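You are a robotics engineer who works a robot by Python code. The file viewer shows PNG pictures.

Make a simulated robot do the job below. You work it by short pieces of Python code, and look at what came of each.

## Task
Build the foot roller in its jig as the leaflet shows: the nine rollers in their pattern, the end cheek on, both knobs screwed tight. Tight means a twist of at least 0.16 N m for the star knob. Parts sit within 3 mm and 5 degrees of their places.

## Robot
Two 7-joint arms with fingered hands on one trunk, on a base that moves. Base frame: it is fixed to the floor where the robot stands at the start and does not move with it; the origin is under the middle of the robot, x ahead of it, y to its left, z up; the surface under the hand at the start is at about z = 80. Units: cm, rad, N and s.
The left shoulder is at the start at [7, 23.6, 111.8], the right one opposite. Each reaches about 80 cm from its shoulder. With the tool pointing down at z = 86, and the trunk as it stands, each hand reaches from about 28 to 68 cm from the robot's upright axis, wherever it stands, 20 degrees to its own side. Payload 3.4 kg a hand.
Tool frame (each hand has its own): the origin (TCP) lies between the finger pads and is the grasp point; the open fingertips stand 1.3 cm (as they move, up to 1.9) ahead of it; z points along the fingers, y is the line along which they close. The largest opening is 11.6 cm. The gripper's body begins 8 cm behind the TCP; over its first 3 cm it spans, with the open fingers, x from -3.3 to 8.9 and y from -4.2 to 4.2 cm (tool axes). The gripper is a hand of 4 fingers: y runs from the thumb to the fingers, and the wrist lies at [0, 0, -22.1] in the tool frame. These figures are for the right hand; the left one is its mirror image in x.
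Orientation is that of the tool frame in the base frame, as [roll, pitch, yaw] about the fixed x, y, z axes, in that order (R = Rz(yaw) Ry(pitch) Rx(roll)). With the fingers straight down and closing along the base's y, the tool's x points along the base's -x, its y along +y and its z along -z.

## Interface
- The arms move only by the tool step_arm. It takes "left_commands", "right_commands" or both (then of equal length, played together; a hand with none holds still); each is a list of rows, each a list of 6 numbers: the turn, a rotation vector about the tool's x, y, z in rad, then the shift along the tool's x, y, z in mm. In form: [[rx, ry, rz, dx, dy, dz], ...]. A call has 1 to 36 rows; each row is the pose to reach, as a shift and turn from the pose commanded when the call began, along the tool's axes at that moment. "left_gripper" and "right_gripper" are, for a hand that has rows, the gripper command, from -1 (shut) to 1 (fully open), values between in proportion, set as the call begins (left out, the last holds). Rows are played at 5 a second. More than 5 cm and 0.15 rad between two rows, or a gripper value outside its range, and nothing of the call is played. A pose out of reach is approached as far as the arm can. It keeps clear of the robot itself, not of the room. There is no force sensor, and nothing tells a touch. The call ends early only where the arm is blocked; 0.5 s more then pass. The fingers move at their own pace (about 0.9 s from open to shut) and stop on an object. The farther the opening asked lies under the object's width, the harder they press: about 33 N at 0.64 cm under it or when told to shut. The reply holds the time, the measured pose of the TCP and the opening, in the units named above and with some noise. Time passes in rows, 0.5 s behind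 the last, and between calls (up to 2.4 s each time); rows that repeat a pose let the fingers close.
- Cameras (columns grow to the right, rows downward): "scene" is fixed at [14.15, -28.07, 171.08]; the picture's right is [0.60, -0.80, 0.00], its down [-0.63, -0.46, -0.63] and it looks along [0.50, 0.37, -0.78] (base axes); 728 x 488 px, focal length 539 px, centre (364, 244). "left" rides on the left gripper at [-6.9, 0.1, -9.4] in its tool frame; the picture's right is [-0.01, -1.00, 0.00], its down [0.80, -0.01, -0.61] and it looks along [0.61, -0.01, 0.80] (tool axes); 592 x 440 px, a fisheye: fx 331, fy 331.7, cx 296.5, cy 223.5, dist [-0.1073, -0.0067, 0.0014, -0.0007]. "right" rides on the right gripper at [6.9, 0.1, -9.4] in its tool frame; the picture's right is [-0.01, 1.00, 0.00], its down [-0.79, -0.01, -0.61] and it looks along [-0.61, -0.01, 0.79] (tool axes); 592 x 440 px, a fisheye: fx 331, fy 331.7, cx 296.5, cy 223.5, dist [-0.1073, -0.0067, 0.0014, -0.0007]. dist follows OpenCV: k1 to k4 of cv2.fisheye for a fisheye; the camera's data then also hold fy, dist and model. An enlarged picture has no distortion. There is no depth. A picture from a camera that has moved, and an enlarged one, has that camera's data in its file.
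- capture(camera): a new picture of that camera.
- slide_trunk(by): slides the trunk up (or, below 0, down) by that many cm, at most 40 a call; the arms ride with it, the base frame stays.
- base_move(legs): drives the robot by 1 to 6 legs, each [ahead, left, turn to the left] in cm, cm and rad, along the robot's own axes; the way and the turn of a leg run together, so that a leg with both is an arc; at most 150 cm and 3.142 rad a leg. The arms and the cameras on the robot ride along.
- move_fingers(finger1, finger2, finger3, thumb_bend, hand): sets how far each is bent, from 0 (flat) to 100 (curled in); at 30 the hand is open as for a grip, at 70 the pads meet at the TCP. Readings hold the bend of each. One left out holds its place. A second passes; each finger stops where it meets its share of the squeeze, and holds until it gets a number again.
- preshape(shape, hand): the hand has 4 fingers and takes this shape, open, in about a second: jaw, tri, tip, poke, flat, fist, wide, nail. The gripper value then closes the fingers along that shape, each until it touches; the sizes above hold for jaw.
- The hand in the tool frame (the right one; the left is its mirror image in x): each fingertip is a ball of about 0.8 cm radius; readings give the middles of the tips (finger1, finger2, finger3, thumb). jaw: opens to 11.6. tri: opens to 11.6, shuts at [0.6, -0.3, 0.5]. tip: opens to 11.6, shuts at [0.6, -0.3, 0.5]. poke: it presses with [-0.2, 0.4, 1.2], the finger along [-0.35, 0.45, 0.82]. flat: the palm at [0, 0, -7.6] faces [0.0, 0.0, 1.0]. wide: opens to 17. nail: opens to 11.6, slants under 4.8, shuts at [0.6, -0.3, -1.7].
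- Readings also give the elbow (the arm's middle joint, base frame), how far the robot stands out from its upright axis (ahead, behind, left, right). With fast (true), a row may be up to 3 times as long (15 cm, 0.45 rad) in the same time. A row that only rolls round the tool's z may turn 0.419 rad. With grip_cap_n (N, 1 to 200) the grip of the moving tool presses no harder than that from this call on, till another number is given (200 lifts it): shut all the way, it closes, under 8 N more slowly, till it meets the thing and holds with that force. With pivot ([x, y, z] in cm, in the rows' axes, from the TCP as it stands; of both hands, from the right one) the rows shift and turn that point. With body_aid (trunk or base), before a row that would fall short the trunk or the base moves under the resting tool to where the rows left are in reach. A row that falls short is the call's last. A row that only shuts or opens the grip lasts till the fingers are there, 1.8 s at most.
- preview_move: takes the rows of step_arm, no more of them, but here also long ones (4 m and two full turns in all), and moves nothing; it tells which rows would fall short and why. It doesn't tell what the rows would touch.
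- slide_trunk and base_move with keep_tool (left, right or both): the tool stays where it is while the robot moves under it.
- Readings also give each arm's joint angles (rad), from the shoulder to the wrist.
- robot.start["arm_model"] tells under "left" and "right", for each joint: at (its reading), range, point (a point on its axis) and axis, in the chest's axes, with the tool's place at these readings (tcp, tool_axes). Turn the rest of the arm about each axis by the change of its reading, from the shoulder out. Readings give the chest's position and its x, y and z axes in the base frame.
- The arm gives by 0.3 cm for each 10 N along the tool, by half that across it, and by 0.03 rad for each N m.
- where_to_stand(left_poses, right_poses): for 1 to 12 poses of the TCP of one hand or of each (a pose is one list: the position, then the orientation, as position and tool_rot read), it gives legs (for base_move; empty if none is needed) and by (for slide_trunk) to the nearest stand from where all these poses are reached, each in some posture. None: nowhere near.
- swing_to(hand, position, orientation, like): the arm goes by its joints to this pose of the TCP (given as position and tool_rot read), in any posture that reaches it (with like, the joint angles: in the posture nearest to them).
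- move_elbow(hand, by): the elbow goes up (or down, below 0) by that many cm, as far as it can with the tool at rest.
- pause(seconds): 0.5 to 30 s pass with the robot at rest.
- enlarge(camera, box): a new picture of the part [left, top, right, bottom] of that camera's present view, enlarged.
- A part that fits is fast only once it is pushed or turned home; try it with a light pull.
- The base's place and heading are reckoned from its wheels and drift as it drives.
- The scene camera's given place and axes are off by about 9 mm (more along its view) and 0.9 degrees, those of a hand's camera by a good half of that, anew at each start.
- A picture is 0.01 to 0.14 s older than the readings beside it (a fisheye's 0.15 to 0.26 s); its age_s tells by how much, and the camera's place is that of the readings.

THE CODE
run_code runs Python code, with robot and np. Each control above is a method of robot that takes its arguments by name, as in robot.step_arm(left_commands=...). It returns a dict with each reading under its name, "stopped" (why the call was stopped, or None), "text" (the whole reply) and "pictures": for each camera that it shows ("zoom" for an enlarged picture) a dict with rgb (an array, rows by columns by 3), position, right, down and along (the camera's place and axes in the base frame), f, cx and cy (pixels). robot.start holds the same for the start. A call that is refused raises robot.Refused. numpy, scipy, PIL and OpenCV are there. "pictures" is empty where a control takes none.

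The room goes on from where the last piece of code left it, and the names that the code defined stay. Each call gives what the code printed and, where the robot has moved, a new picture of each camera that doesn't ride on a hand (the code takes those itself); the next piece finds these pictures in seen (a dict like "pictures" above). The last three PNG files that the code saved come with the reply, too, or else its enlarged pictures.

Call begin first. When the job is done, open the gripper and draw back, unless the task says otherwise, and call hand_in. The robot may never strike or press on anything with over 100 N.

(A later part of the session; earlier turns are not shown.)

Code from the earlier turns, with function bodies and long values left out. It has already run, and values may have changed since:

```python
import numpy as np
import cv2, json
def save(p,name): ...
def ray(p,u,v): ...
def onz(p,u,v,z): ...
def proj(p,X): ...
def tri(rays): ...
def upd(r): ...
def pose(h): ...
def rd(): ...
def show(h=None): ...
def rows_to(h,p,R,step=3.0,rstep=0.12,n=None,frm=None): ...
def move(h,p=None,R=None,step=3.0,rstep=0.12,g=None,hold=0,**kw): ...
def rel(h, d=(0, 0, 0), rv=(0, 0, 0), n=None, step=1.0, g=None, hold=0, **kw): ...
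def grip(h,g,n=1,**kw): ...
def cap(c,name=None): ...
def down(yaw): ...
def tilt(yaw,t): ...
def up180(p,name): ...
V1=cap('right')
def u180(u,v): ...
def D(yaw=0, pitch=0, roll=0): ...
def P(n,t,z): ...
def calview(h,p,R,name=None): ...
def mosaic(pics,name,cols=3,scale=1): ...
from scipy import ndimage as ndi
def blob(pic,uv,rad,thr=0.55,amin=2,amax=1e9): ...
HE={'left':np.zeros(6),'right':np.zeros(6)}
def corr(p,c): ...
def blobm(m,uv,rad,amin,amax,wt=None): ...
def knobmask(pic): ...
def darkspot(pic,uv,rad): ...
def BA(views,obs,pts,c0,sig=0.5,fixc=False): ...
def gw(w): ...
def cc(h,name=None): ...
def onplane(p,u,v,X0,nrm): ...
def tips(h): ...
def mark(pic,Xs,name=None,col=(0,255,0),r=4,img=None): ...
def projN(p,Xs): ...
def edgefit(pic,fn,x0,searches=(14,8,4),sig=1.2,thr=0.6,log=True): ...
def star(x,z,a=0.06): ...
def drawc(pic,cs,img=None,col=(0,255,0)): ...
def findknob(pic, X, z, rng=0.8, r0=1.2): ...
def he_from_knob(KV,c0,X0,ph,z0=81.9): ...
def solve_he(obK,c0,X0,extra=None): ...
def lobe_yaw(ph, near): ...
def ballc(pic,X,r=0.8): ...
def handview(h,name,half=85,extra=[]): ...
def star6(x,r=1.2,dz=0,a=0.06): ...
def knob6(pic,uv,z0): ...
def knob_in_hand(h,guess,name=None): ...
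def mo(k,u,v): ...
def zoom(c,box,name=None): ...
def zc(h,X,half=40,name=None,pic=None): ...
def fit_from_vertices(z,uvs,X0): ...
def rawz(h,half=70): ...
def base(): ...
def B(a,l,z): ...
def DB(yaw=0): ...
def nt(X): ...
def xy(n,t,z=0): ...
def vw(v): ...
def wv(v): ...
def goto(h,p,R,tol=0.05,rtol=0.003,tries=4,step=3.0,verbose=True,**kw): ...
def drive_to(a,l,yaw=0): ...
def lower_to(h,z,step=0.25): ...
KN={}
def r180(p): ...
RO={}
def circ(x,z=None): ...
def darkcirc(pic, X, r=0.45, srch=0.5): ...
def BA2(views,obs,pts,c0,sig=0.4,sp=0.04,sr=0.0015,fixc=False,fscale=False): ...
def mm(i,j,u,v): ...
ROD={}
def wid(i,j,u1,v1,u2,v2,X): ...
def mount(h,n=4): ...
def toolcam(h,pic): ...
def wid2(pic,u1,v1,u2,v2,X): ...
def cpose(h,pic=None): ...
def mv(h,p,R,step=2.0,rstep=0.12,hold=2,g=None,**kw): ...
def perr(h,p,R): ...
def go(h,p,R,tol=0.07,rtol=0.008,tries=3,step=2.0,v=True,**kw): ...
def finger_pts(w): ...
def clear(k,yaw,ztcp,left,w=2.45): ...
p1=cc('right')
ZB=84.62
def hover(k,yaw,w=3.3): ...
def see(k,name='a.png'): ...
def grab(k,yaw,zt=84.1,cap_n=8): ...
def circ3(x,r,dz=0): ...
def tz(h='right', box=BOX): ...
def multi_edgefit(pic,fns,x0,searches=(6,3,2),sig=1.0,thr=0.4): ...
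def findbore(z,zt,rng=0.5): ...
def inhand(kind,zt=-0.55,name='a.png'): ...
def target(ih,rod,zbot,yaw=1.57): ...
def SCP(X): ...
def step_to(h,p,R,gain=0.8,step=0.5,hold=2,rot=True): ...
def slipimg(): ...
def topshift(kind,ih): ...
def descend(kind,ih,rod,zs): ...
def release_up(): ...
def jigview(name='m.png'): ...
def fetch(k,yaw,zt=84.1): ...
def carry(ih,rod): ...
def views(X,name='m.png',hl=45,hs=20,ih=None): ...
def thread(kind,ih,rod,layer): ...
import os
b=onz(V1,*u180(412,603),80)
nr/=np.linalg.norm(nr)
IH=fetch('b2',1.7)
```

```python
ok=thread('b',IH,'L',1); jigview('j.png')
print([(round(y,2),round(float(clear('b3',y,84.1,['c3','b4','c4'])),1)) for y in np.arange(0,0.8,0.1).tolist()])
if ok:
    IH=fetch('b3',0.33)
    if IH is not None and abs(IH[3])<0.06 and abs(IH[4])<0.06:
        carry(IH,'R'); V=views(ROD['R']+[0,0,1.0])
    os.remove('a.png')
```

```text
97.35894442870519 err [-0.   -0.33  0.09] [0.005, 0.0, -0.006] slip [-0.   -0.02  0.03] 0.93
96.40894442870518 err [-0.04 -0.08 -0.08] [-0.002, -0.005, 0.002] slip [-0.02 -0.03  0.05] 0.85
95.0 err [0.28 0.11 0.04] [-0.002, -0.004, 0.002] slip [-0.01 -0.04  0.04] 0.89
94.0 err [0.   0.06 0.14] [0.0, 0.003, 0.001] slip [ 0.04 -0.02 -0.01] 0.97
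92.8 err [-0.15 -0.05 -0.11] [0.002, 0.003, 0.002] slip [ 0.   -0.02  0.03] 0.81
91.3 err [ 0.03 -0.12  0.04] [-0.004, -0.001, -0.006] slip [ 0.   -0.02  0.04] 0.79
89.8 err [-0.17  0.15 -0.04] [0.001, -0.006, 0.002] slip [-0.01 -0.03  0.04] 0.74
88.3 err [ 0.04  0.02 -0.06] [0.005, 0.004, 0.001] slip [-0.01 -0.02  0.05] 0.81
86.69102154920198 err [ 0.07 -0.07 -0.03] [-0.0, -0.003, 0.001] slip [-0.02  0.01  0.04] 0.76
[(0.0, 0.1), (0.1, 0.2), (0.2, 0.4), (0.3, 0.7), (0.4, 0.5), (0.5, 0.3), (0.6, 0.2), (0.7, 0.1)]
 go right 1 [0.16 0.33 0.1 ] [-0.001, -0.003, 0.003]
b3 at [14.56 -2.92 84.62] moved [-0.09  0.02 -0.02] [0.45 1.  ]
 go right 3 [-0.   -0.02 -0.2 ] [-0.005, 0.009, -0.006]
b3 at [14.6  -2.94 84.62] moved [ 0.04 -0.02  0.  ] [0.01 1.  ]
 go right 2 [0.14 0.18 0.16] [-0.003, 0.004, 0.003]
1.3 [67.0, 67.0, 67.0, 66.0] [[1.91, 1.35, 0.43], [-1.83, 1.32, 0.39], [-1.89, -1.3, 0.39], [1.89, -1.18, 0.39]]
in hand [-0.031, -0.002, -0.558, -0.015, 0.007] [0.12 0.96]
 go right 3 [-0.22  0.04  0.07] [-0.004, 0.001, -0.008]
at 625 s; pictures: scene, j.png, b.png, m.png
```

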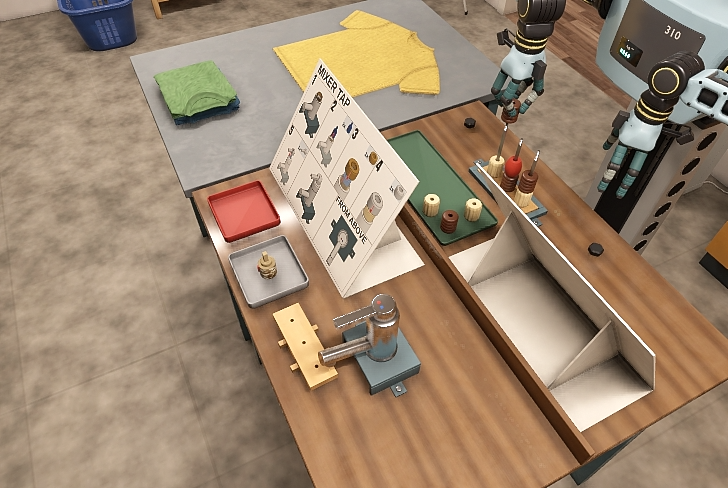

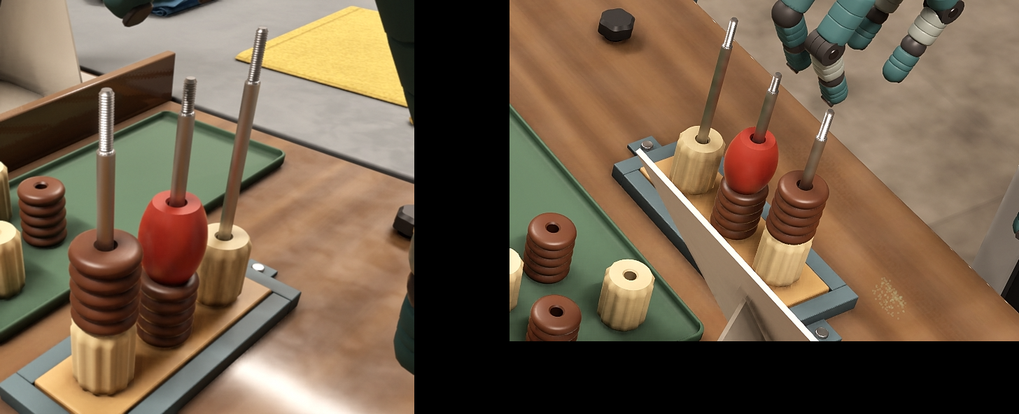

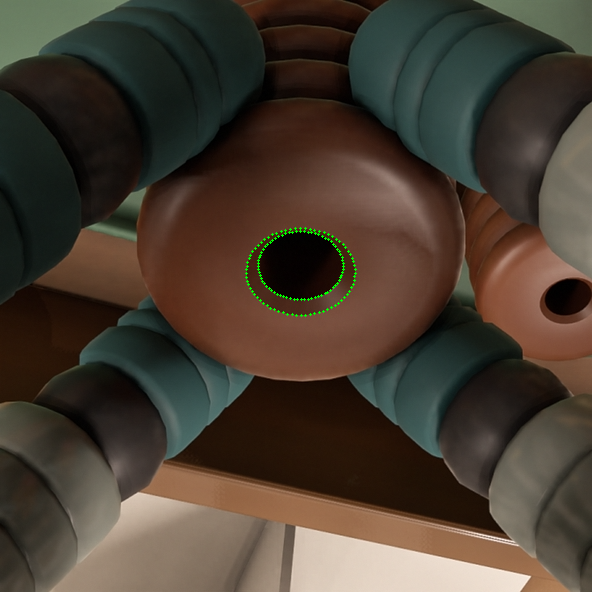

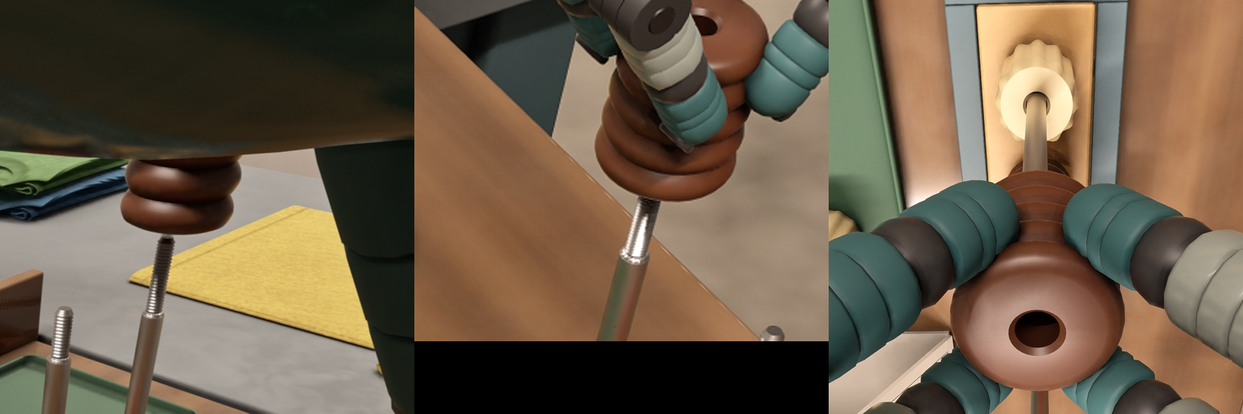

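```python
ok=thread('b',IH,'R',1); jigview('j.png')
```

```text
97.36559182867559 err [-0.14 -0.01 -0.01] [-0.002, -0.001, -0.005] slip [-0.04 -0.02  0.05] 0.89
96.41559182867559 err [ 0.08 -0.1   0.  ] [-0.003, 0.001, 0.001] slip [-0.03 -0.02  0.04] 0.94
95.0 err [-0.09  0.01 -0.02] [0.004, -0.0, 0.003] slip [-0.03 -0.02  0.04] 1.0
94.0 err [ 0.08  0.1  -0.01] [0.004, -0.002, 0.003] slip [-0.03 -0.03  0.04] 1.0
92.8 err [ 0.09  0.01 -0.08] [-0.005, 0.003, 0.001] slip [-0.01 -0.03  0.02] 0.99
91.3 err [ 0.09 -0.08  0.09] [0.002, 0.001, -0.006] slip [-0.03 -0.02  0.03] 0.9
89.8 err [ 0.04  0.14 -0.19] [0.002, 0.003, 0.003] slip [-0.01 -0.02  0.02] 0.85
88.3 err [0.06 0.   0.1 ] [0.001, 0.001, 0.003] slip [-0.04 -0.01  0.03] 0.76
86.55782346357775 err [-0.05  0.    0.06] [0.001, 0.002, 0.002] slip [-0.03 -0.04  0.02] 0.69
at 640 s; pictures: scene, j.png
```

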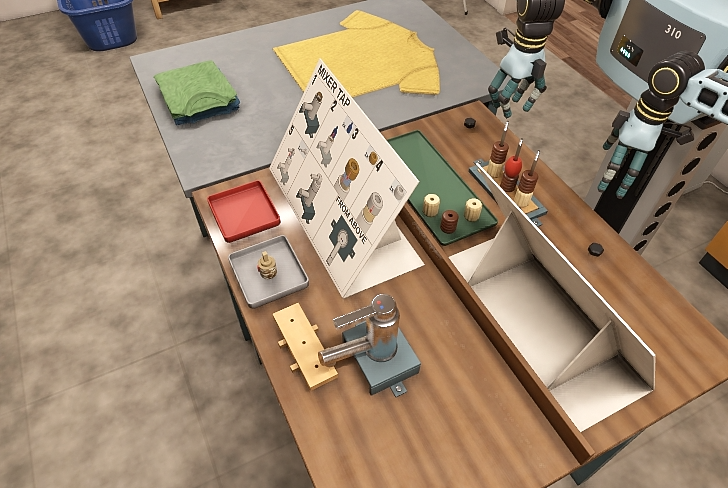

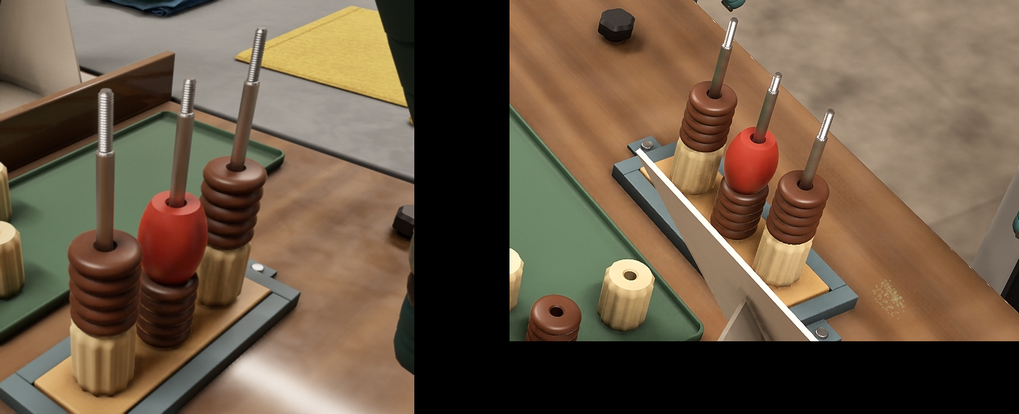

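```python
RODW={k:nt(v) for k,v in ROD.items()}; ROW={k:nt(v) for k,v in RO.items()}; KNW={k:nt(v[:3]) for k,v in KN.items()}
mv('right',P(-2,-10,104),D(1.57),step=2.5); move('left',P(-11,22,102),D(2.0),step=2.5)
r=drive_to(-37,4)
def findtip(z,X,rng=0.6,r=0.2):
    g=cv2.GaussianBlur(np.log(z['rgb'].astype(np.float32)+15).mean(2),(0,0),0.8); best=None
    samp=lambda uv:ndi.map_coordinates(g,uv.T[::-1],order=1,mode='nearest')
    for dx in np.arange(-rng,rng+.01,0.02):
        for dy in np.arange(-rng,rng+.01,0.02):
            c=[X[0]+dx,X[1]+dy]; a=samp(projN(z,circ([*c,r-0.035],X[2])[::4])); b=samp(projN(z,circ([*c,r+0.035],X[2])[::4]))
            sc=np.percentile(np.abs(a-b),25)+0.3*np.abs(a-b).mean()-2*a.std()
            if best is None or sc>best[0]: best=(sc,c)
    f=edgefit(z,lambda x:circ([x[0],x[1],r],X[2]),best[1],searches=(3,2),sig=0.8,thr=0.3)
    return np.r_[f[0],X[2]],f[1],f[2]
def survey_tips(poses,keys='LMR',rng=0.6,name='m.png'):
    res={k:[] for k in keys}; ims=[]
    for (a,l,z_,R) in poses:
        mv('right',P(a,l,z_),R,step=2.5,hold=3); pic=cc('right')
        for k in keys:
            z=corr(zc('right',ROD[k],45,pic=pic),HE['right']); X,m,q=findtip(z,ROD[k],rng); res[k].append(X)
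            print(k,nt(X),round(m,2),round(q,2)); ims.append({'rgb':drawc(z,[circ([*X[:2],0.2],X[2])[::3]])})
    mosaic(ims,name,len(keys)*min(len(poses),2),0.35); return res
res=survey_tips([(-1,-6,103,D(1.57)),(1,0,103,D(0.4))])
```

```text
base [-37.24   4.47   0.  ] 0.003
L [ 0.18  5.7  97.11] 0.04 1.0
M [ 0.19  0.31 96.21] 0.04 1.0
R [ 0.2  -5.08 97.12] 0.04 1.0
L [-0.48  5.5  97.11] 0.74 0.83
M [ 0.04  0.34 96.21] 0.22 1.0
R [ 0.05 -5.06 97.12] 0.26 0.93
at 648 s; pictures: scene, m.png
```

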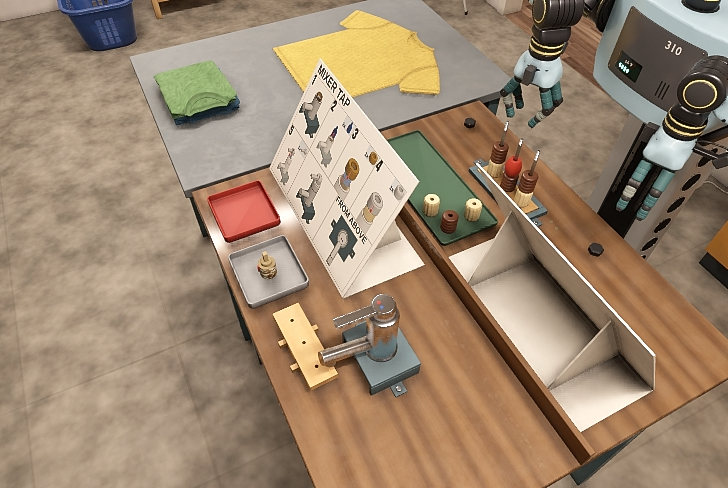

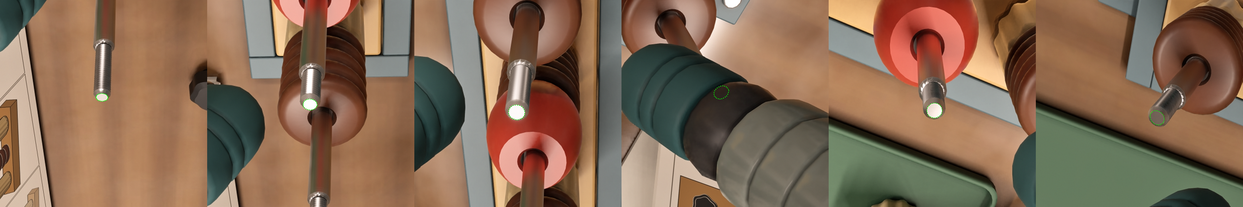

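```python
sh=wv([0.04,0.07,0])
for k in ROD: ROD[k]=ROD[k]+sh
for k in RO: RO[k]=RO[k]+sh
move('left',P(-10,18,98),D(2.2,0.1,-0.15),step=2); show('left')
IH=fetch('c3',1.7); show('right')
if IH is not None and abs(IH[3])<0.06 and abs(IH[4])<0.06:
    carry(IH,'R'); V=views(ROD['R']+[0,0,1.0])
os.remove('a.png')
```

```text
left [ 96.1  -25.33 100.14] [3.139, -0.08, 1.709] w 11.55 q [2.079, 1.211, -1.688, 2.515, -1.196, 1.56, 1.824] elb [95.8, -57.19, 119.4]
base [130.27, -19.34, 2.765] chest [129.92, -19.19, 113.44] t 649.3
 go right 1 [ 0.42  0.04 -0.05] [0.004, -0.002, 0.0]
c3 at [19.99 -1.96 84.62] moved [ 0.05 -0.24 -0.02] [0.1 1. ]
 go right 3 [-0.25 -0.15  0.09] [-0.005, -0.0, 0.001]
c3 at [19.77 -1.78 84.62] moved [-0.23  0.18  0.  ] [0.5 1. ]
off [-0.02 -0.33  0.09]
right [79.69  7.87 86.67] [3.14, -0.002, 1.323] w 3.23 q [1.712, 0.18, -1.974, 1.052, -1.258, 1.319, 0.674] elb [107.92, 17.51, 115.71]
base [130.27, -19.34, 2.765] chest [129.95, -19.19, 112.94] t 656.1
at 656 s; pictures: scene, 1097_zoom.png, 1108_zoom.png
```

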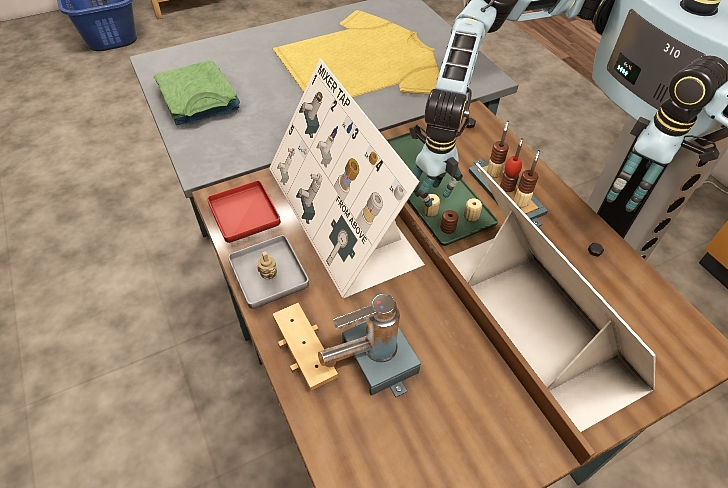

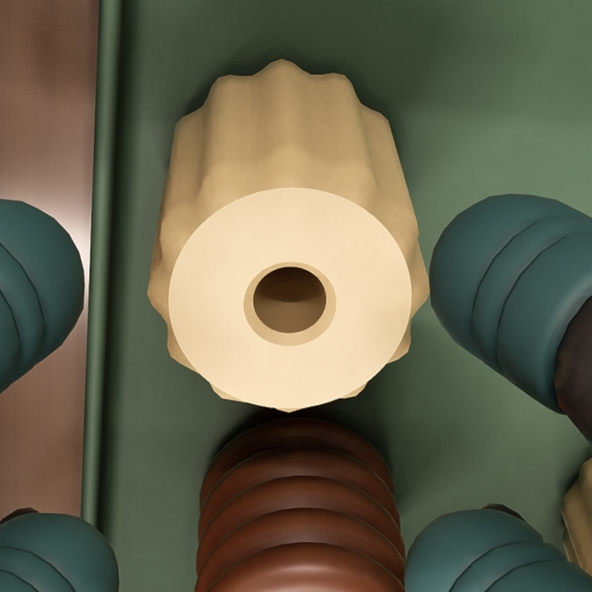

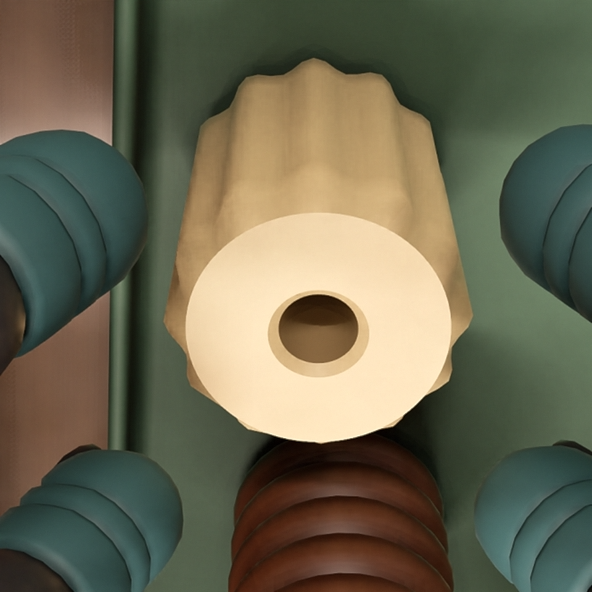

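```python
def bore_tool(guess):
    z=tz(box=[206,40,386,220]); 
    f=darkcirc(z,np.array(guess),r=0.457,srch=0.4); x0=np.r_[f[0]-[0,0,0.12],0,0]
    f=multi_edgefit(z,[lambda x:circ3(x,0.58),lambda x:circ3(x,0.457,0.12),lambda x:circ3(x,1.52)],x0,searches=(10,5,3,2)); return f[0]
x=bore_tool([-0.2,0.2,2.05]); print(np.round(x,3).tolist())
p0,R0=cpose('right'); q0=pose('right')[0]; xp=x
for d in [(0,0,0),(0,0,0),(1,0,0),(1,0,0),(-1,0,0),(-1,0,0),(0,1,0),(0,1,0),(0,-2,0),(0,0,-3),(0,0,3),(0.5,0.5,0),(-0.5,-0.5,0)]:
    r=upd(robot.step_arm(right_commands=[[0,0,0,*d]]*3))
    x=bore_tool(xp[:3]+[0,0,0.12]-np.array(d)/10); p,R=cpose('right'); q=pose('right')[0]
    print(d,'true',np.round((xp-x)[:3]*10,1),'tilt',np.round(x[3:],3).tolist(),'cam',np.round(R0.inv().apply(p-p0)*10,1),'read',np.round(R0.inv().apply(q-q0)*10,1)); xp=x;p0=p;q0=q
```

```text
[-0.341, -0.065, 1.968, -0.001, -0.007]
(0, 0, 0) true [-0.4  0.1 -0.4] tilt [-0.0, -0.008] cam [-1.2 -0.9 -0.5] read [ 0.4 -0.9 -0.7]
(0, 0, 0) true [ 0. -0. -0.] tilt [-0.0, -0.009] cam [-0. -0. -0.] read [0. 0. 0.]
(1, 0, 0) true [0.3 0.6 0.5] tilt [0.0, -0.01] cam [ 1.2 -0.4  1.5] read [-2.5  0.2  0.3]
(1, 0, 0) true [ 1.2 -0.  -0.2] tilt [-0.0, -0.008] cam [ 1.3  0.3 -0.1] read [ 2.8 -0.1  0.9]
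(-1, 0, 0) true [-0.2  0.  -1.1] tilt [-0.0, -0.01] cam [-0.9  0.2 -2.6] read [ 0.7  0.4 -1.4]
(-1, 0, 0) true [-0.6  0.1  0.1] tilt [0.002, -0.008] cam [-0.9  0.3  0.8] read [-0.5  0.   0.5]
(0, 1, 0) true [-0.2  0.5  0.2] tilt [0.001, -0.009] cam [1.3 1.5 0.1] read [-0.3  0.7 -0.2]
(0, 1, 0) true [ 0.3  1.5 -0.6] tilt [-0.002, -0.007] cam [-0.5 -0.5 -1.9] read [-0.5  1.7 -0.1]
(0, -2, 0) true [-1.3 -2.2  1.1] tilt [-0.0, -0.002] cam [-2.8 -2.   2.1] read [-3.2 -2.3 -0.6]
(0, 0, -3) true [-0.   0.8 -3.2] tilt [-0.001, -0.006] cam [ 1.2  1.8 -2.8] read [ 1.2  0.3 -2.6]
(0, 0, 3) true [-1.1  0.1  1.4] tilt [0.0, -0.007] cam [-0.1 -0.4  2.7] read [-0.1 -0.3  2.5]
(0.5, 0.5, 0) true [ 0.9 -0.2  1. ] tilt [-0.002, -0.003] cam [-1.   0.9 -0. ] read [ 0.8 -0.1  1.5]
(-0.5, -0.5, 0) true [-0.2  0.1 -0.3] tilt [-0.002, -0.005] cam [-0.5  0.1 -0.4] read [-0.5  0.1 -0.4]
at 666 s; pictures: scene, 1144_zoom.png, 1147_zoom.png, 1150_zoom.png
```

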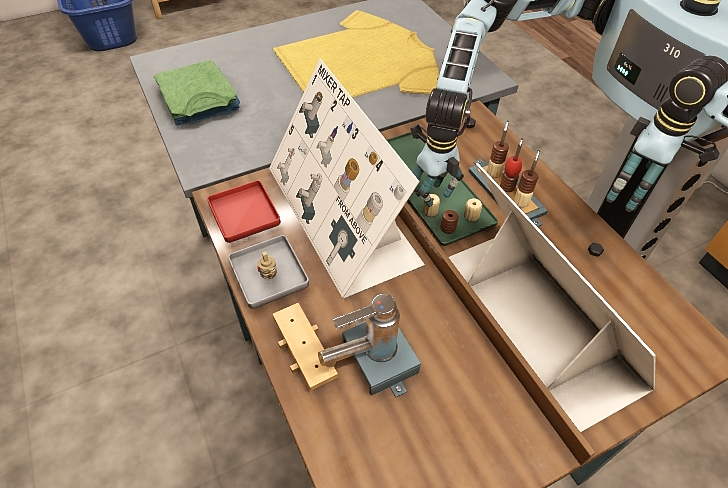

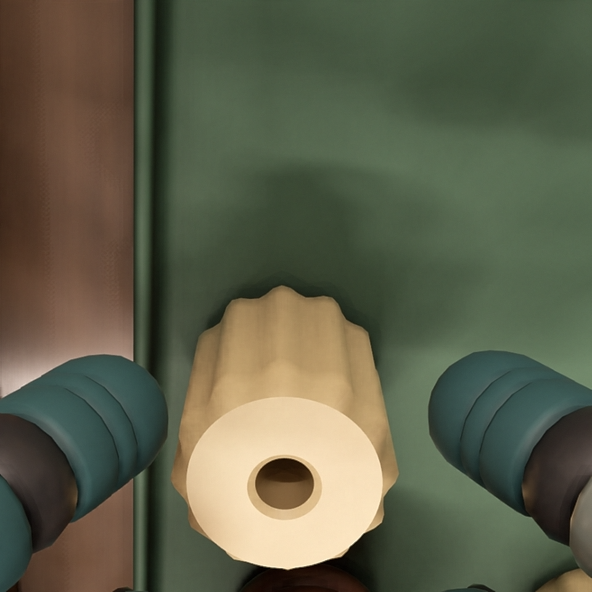

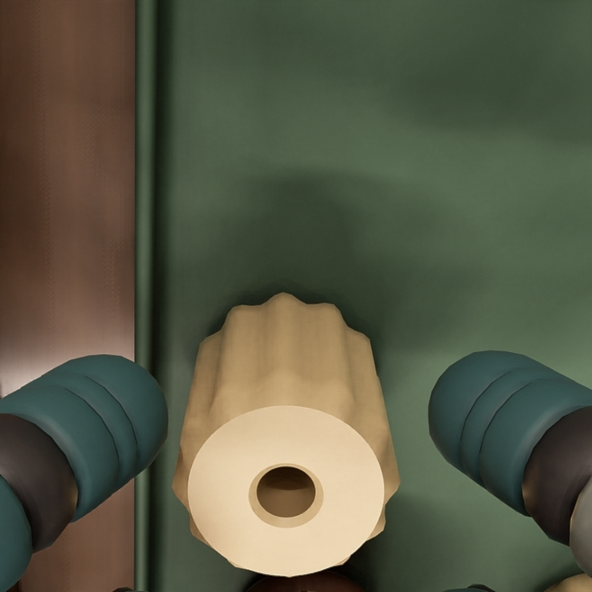

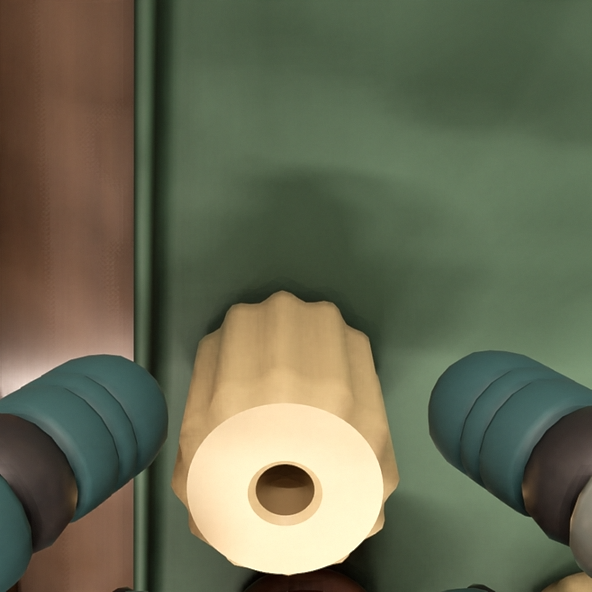

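```python
def grab(k,yaw,zt=84.1,cap_n=8,R=None):
    R=R or D(yaw)
    go('right',np.r_[RO[k][:2],86.6],R,step=1.0,tries=2,tol=0.15)
    z=see(k,'a.png')
    if z is None: return False
    e,_=perr('right',np.r_[RO[k][:2],86.6],R)
    if np.linalg.norm(e[:2])>0.8: print('off',e); return False
    rel('right',wv([-e[0],-e[1],0]),hold=1)
    rel('right',[0,0,zt-86.6-e[2]],step=0.7,hold=1); print(' at',perr('right',np.r_[RO[k][:2],zt],R)[0])
    r=grip('right',-1,n=6,grip_cap_n=cap_n)
    print(r['right_grip_width'],r['right_bend'],r['right_fingertips']); return True
def lift_and_look(k,zt=84.1):
    r=rel('right',[0,0,1.5],step=0.5); r=rel('right',[0,0,6],step=1.5,hold=1)
    return inhand(k[0],zt=zt-ZB,name='b.png')
if grab('c3',1.7):
    IH=lift_and_look('c3')
    if abs(IH[3])<0.06 and abs(IH[4])<0.06:
        carry(IH,'R'); V=views(ROD['R']+[0,0,1.0])
os.remove('a.png')
```

```text
go right 2 [ 0.04 -0.03 -0.14] [-0.004, 0.001, 0.003]
c3 at [19.97 -1.82 84.62] moved [ 0.2  -0.05  0.  ] [0.44 1.  ]
 at [-0.06  0.18  0.11]
1.29 [66.0, 69.0, 68.0, 66.0] [[1.87, 1.36, 0.41], [-1.88, 1.13, 0.31], [-1.84, -1.19, 0.42], [1.85, -1.01, 0.28]]
in hand [0.033, 0.074, -0.663, -0.003, -0.003] [0.03 0.95]
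 go right 3 [ 0.01 -0.22  0.02] [-0.0, 0.007, -0.007]
at 680 s; pictures: scene, b.png, m.png
```

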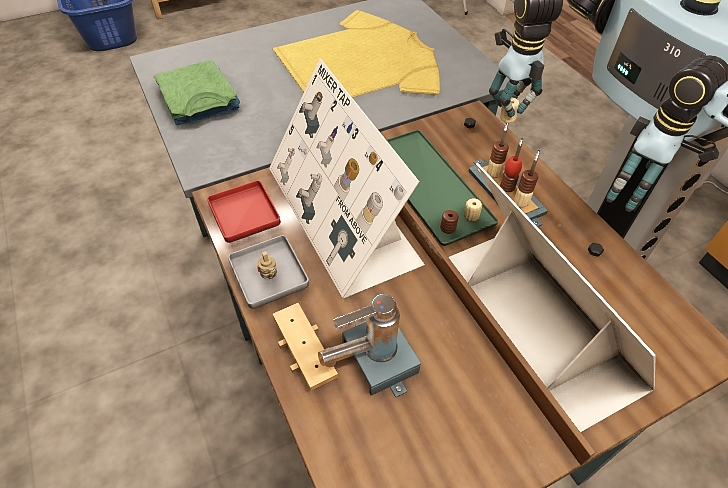

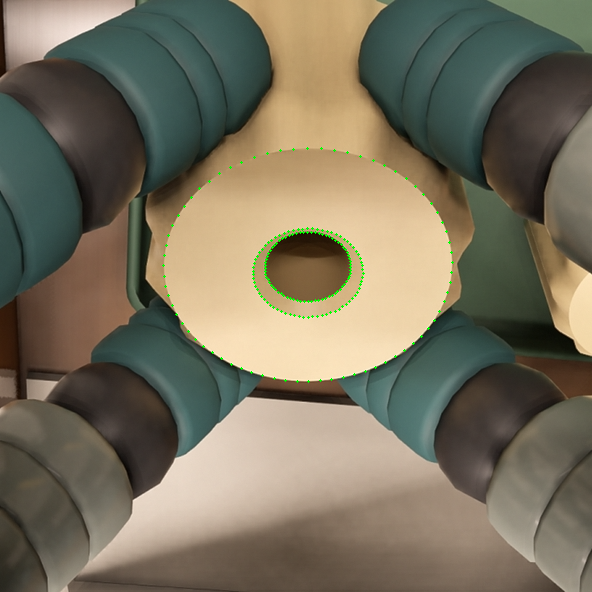

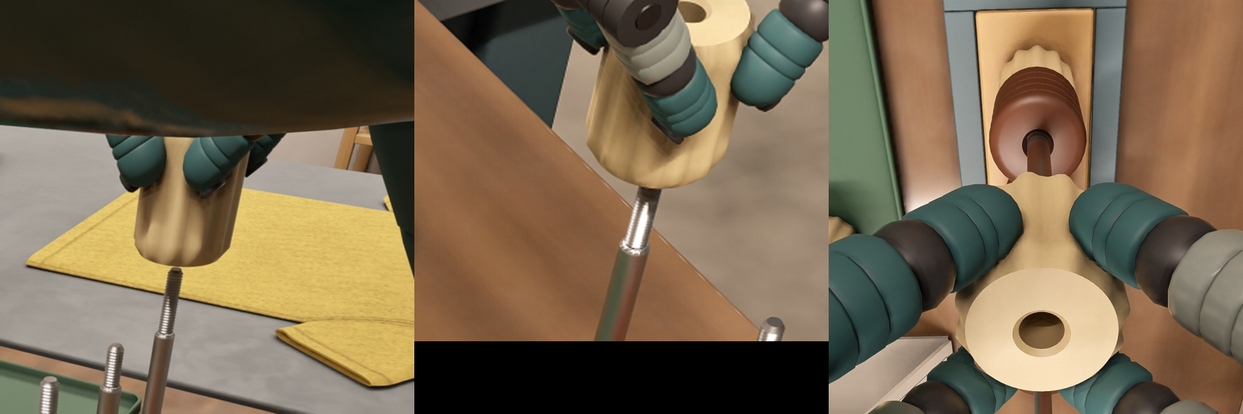

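```python
def step_to(h,p,R,gain=0.55,step=0.5,hold=2,rot=True):
    pp,RR=cpose(h); d=p-pp; d[:2]*=gain
    rv=(RR.inv()*R).as_rotvec()*(0.4 if rot else 0)
    return rel(h,d,rv,step=step,hold=hold)
ok=thread('c',IH,'R',2); jigview('j.png')
print([(round(y,2),round(float(clear('c4',y,84.1,['b4'])),1)) for y in np.arange(1.3,2.2,0.1).tolist()])
if ok:
    mv('right',P(10,-2,101),D(1.7),step=2.5); go('right',P(12.3,3.5,92),D(1.7),step=1.5,tries=1)
    z=see('c4'); show('right'); zoom('scene',[420,90,560,250],'b.png')
```

```text
97.36559182867559 err [ 0.07 -0.11  0.05] [-0.003, -0.002, 0.001] slip [-0.   -0.01 -0.01] 0.97
96.41559182867559 err [ 0.1  -0.23  0.  ] [-0.004, 0.0, 0.003] slip [-0.   -0.01 -0.01] 0.93
95.0 err [ 0.04 -0.03 -0.06] [-0.004, 0.001, 0.003] slip [-0.01 -0.01 -0.01] 0.97
94.0 err [ 0.02 -0.02 -0.2 ] [0.002, -0.002, -0.004] slip [-0.01 -0.01 -0.01] 0.96
92.8 err [-0.01  0.11  0.17] [-0.0, -0.0, -0.005] slip [-0.02 -0.01  0.01] 0.96
91.3 err [-0.01  0.   -0.06] [-0.001, -0.0, -0.003] slip [-0.01 -0.01 -0.01] 0.94
90.6 err [-0.07 -0.06  0.08] [0.001, 0.001, 0.005] slip [-0.   -0.   -0.01] 0.96
[(1.3, -0.1), (1.4, 0.0), (1.5, 0.2), (1.6, 0.4), (1.7, 0.6), (1.8, 0.3), (1.9, 0.1), (2.0, -0.0), (2.1, -0.1)]
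 go right 1 [ 0.03  0.11 -0.14] [-0.003, 0.0, 0.002]
c4 at [12.41  3.62 84.62] moved [-0.11  0.05  0.  ] [0.01 1.  ]
right [84.74 -0.22 91.97] [3.14, 0.0, 1.322] w 3.27 q [1.864, 0.201, -1.918, 1.4, -1.232, 1.349, 0.977] elb [109.02, 17.43, 120.02]
base [130.27, -19.34, 2.765] chest [129.95, -19.17, 113.01] t 695.4
at 695 s; pictures: scene, j.png, a.png, b.png
```

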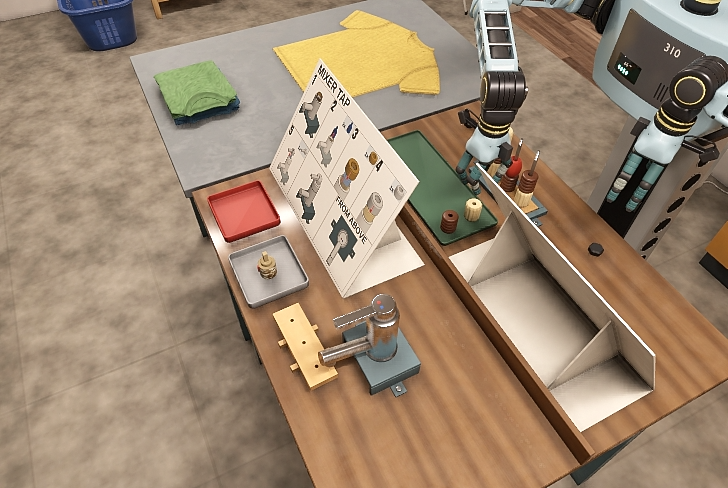

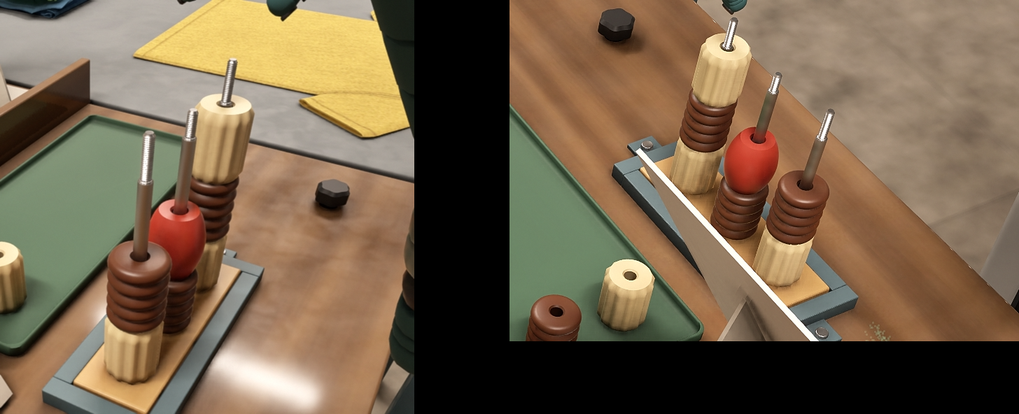

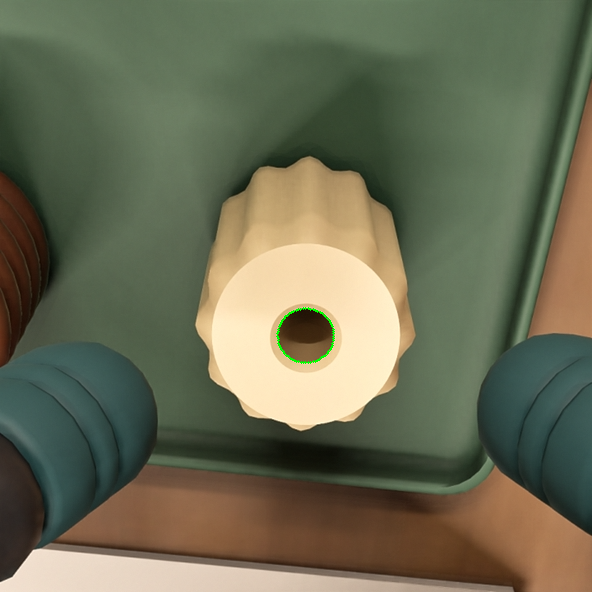

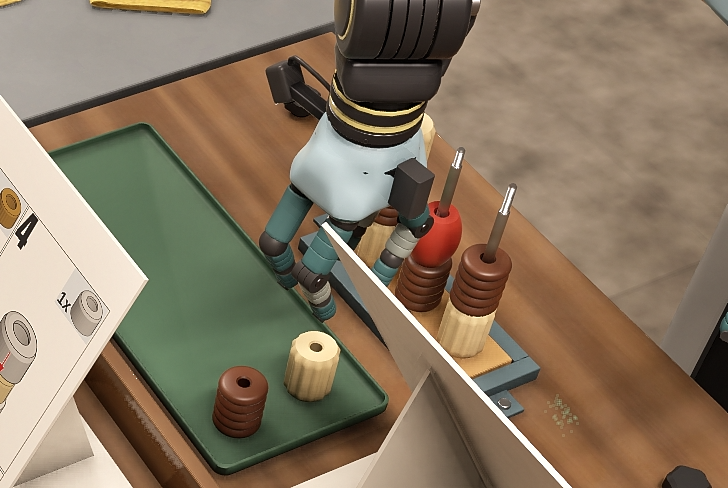

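```python
if grab('c4',1.7):
    IH=lift_and_look('c4')
    if abs(IH[3])<0.06 and abs(IH[4])<0.06:
        carry(IH,'L'); V=views(ROD['L']+[0,0,1.0])
os.remove('a.png'); os.remove('b.png')
```

```text
go right 2 [ 0.1  -0.11  0.15] [0.003, 0.001, -0.003]
c4 at [12.33  3.53 84.62] moved [-0.08 -0.08  0.  ] [0.58 1.  ]
 at [-0.01  0.22 -0.05]
1.29 [67.0, 67.0, 68.0, 66.0] [[1.93, 1.29, 0.38], [-1.87, 1.21, 0.37], [-1.89, -1.18, 0.36], [1.9, -1.19, 0.36]]
in hand [-0.017, 0.043, -0.671, -0.0, -0.002] [0.03 0.94]
 go right 2 [ 0.04  0.04 -0.07] [-0.003, -0.002, -0.005]
at 712 s; pictures: scene, m.png
```

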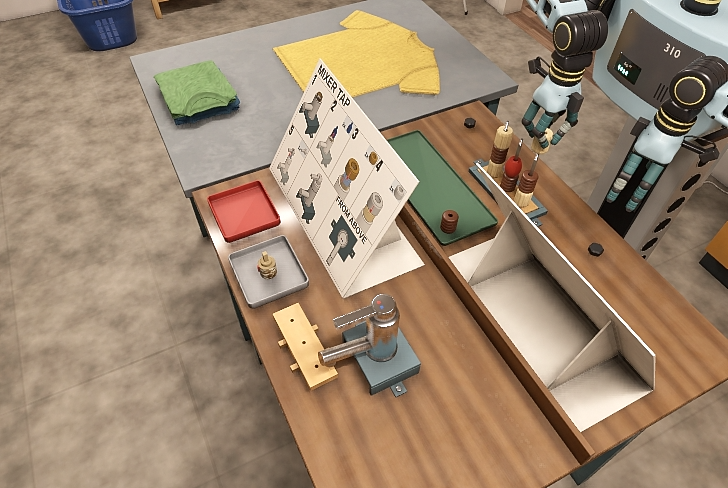

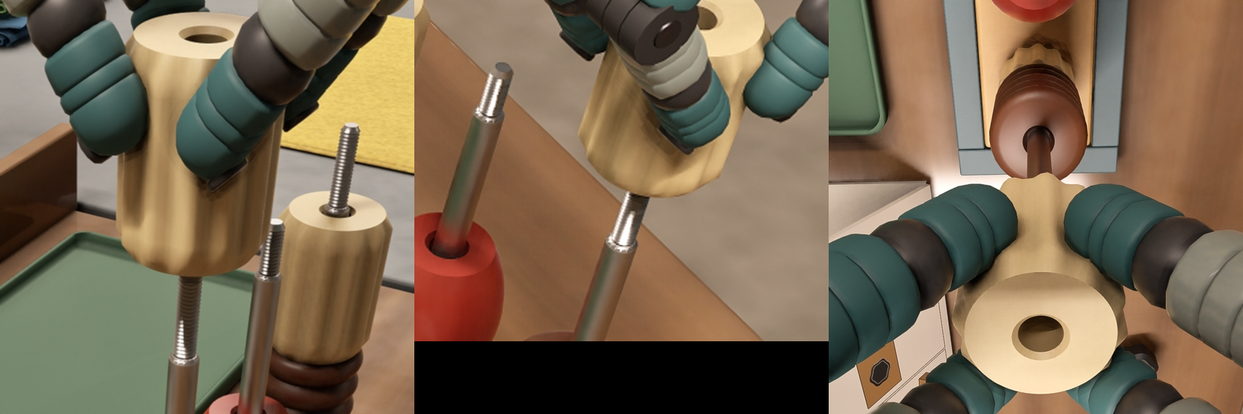

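```python
ok=thread('c',IH,'L',2); jigview('j.png')
Rb=D(1.57,0,0.13)
if ok:
    mv('right',P(12,-4,102),D(1.57),step=2.5); mv('right',P(19,-4,88),Rb,step=2)
    go('right',P(19,2.0,87.2),Rb,step=1.0,tries=1); show('right')
    z=see('b4'); zoom('scene',[400,70,560,250],'b.png')
```

```text
97.35894442870519 err [-0.02  0.06 -0.03] [-0.002, -0.001, -0.005] slip [-0.05  0.    0.01] 0.93
96.40894442870518 err [-0.04 -0.16  0.26] [-0.002, -0.002, -0.004] slip [-0.01 -0.03 -0.03] 0.9
95.0 err [-0.08  0.06  0.06] [-0.0, -0.002, 0.003] slip [-0.03 -0.   -0.02] 0.94
94.0 err [ 0.08  0.12 -0.19] [0.001, -0.002, 0.002] slip [-0.04 -0.01 -0.  ] 0.83
92.8 err [-0.04 -0.06 -0.07] [-0.0, -0.001, 0.002] slip [-0.03  0.   -0.03] 0.9
91.3 err [-0.1  -0.07  0.08] [0.001, -0.003, 0.003] slip [-0.02  0.01 -0.03] 0.97
90.6 err [-0.05 -0.21 -0.12] [0.001, -0.004, 0.003] slip [-0.03  0.01 -0.03] 0.89
 go right 1 [ 0.11 -0.14  0.1 ] [0.007, 0.002, -0.001]
right [78.89  3.92 87.43] [-3.141, 0.138, 1.189] w 3.29 q [1.679, 0.194, -1.888, 1.086, -1.239, 1.257, 0.827] elb [107.93, 18.22, 115.14]
base [130.27, -19.34, 2.765] chest [129.99, -19.12, 112.95] t 732.3
b4 at [18.82  4.23 84.62] moved [-0.22 -0.14  0.  ] [0.01 1.  ]
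at 732 s; pictures: scene, j.png, a.png, b.png
```

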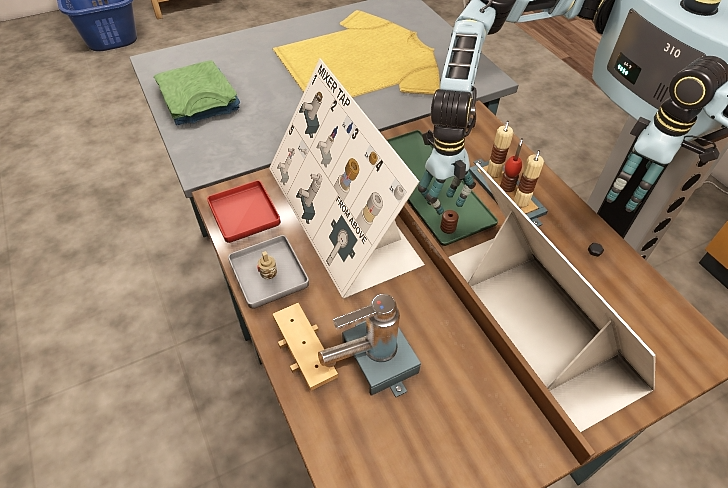

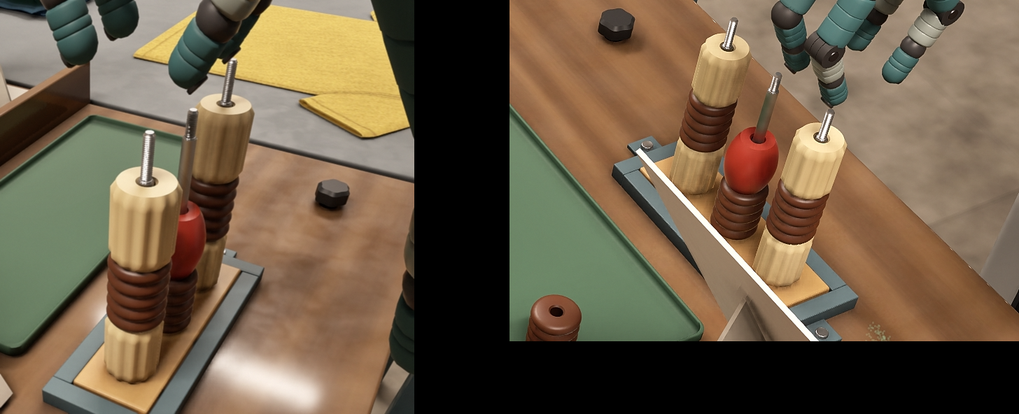

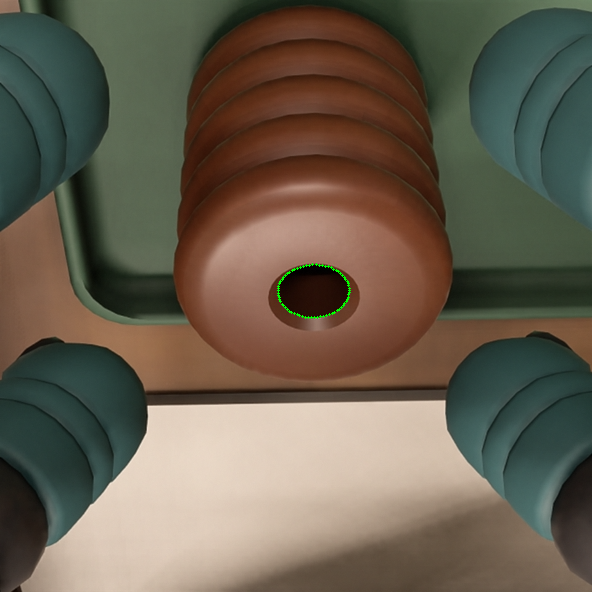

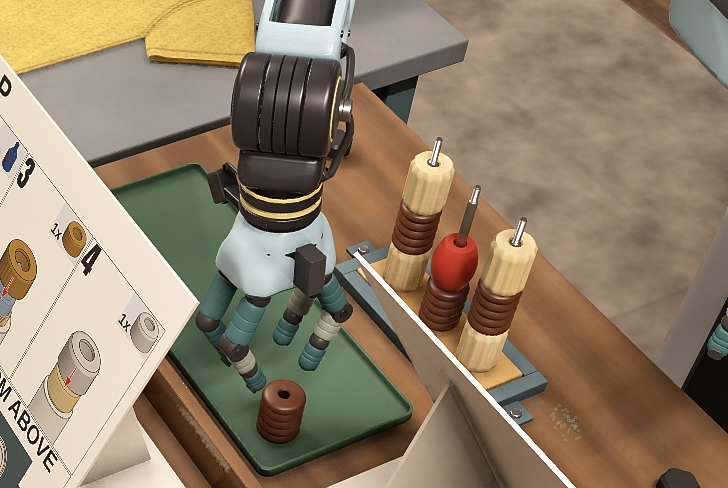

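```python
Rb=D(1.57,0,0.04)
if grab('b4',1.57,R=Rb):
    r=rel('right',[0,0,1.5],step=0.5); r=rel('right',wv([-2,-5,4]),step=1.5,hold=1)
    IH=inhand('b',zt=-0.55,name='b.png')
    if abs(IH[3])<0.08 and abs(IH[4])<0.08:
        carry(IH,'M'); V=views(ROD['M']+[0,0,1.0])
os.remove('a.png')
```

```text
go right 2 [0.09 0.07 0.01] [-0.003, -0.0, -0.001]
b4 at [18.84  4.22 84.62] moved [ 0.02 -0.02  0.  ] [0.03 1.  ]
 at [ 0.03 -0.12  0.06]
1.33 [67.0, 67.0, 67.0, 66.0] [[1.95, 1.23, 0.41], [-1.86, 1.25, 0.44], [-1.86, -1.32, 0.35], [1.96, -1.17, 0.39]]
in hand [-0.09, 0.033, -0.572, 0.007, 0.03] [0.04 1.  ]
 go right 3 [-0.11 -0.13  0.12] [-0.002, -0.006, -0.002]
at 748 s; pictures: scene, b.png, m.png
```

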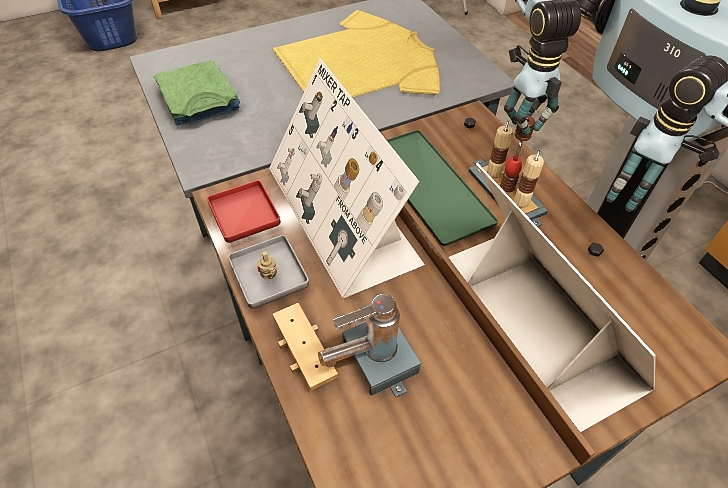

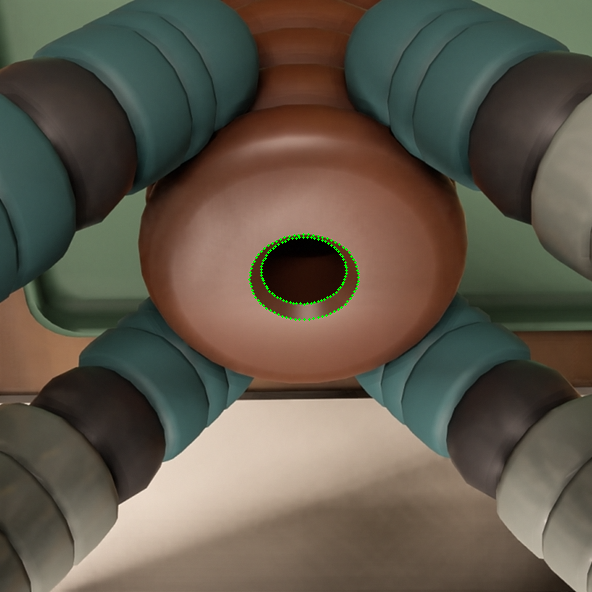

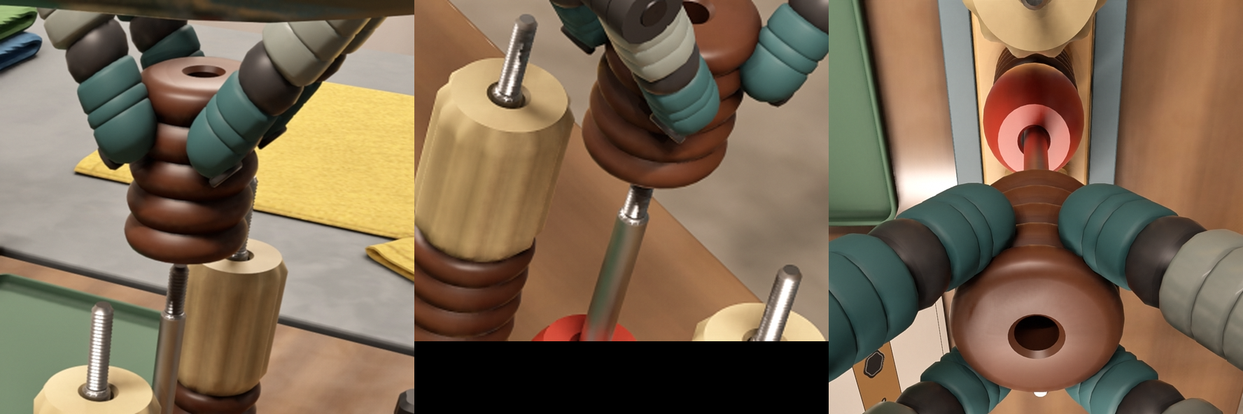

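```python
ok=thread('b',IH,'M',2); jigview('j.png')
```

```text
96.4605287550222 err [ 0.14  0.15 -0.06] [-0.001, -0.006, -0.001] slip [-0.12 -0.07  0.12] 0.72
95.5105287550222 err [ 0.1  -0.02 -0.01] [-0.002, -0.005, -0.001] slip [-0.09 -0.06  0.08] 0.81
95.0 err [ 0.05 -0.09 -0.06] [0.003, 0.004, -0.003] slip [-0.09 -0.06  0.09] 0.78
94.0 err [0.   0.06 0.08] [0.003, 0.003, -0.001] slip [-0.11 -0.07  0.12] 0.71
92.8 err [-0.04  0.02 -0.02] [-0.001, 0.001, 0.004] slip [-0.04 -0.07  0.03] 1.0
91.3 err [-0.06 -0.08  0.22] [-0.002, 0.0, 0.004] slip [-0.02 -0.03  0.02] 0.81
90.6 err [ 0.08 -0.14 -0.2 ] [-0.001, -0.001, 0.005] slip [-0.01 -0.01  0.01] 0.71
at 759 s; pictures: scene, j.png
```

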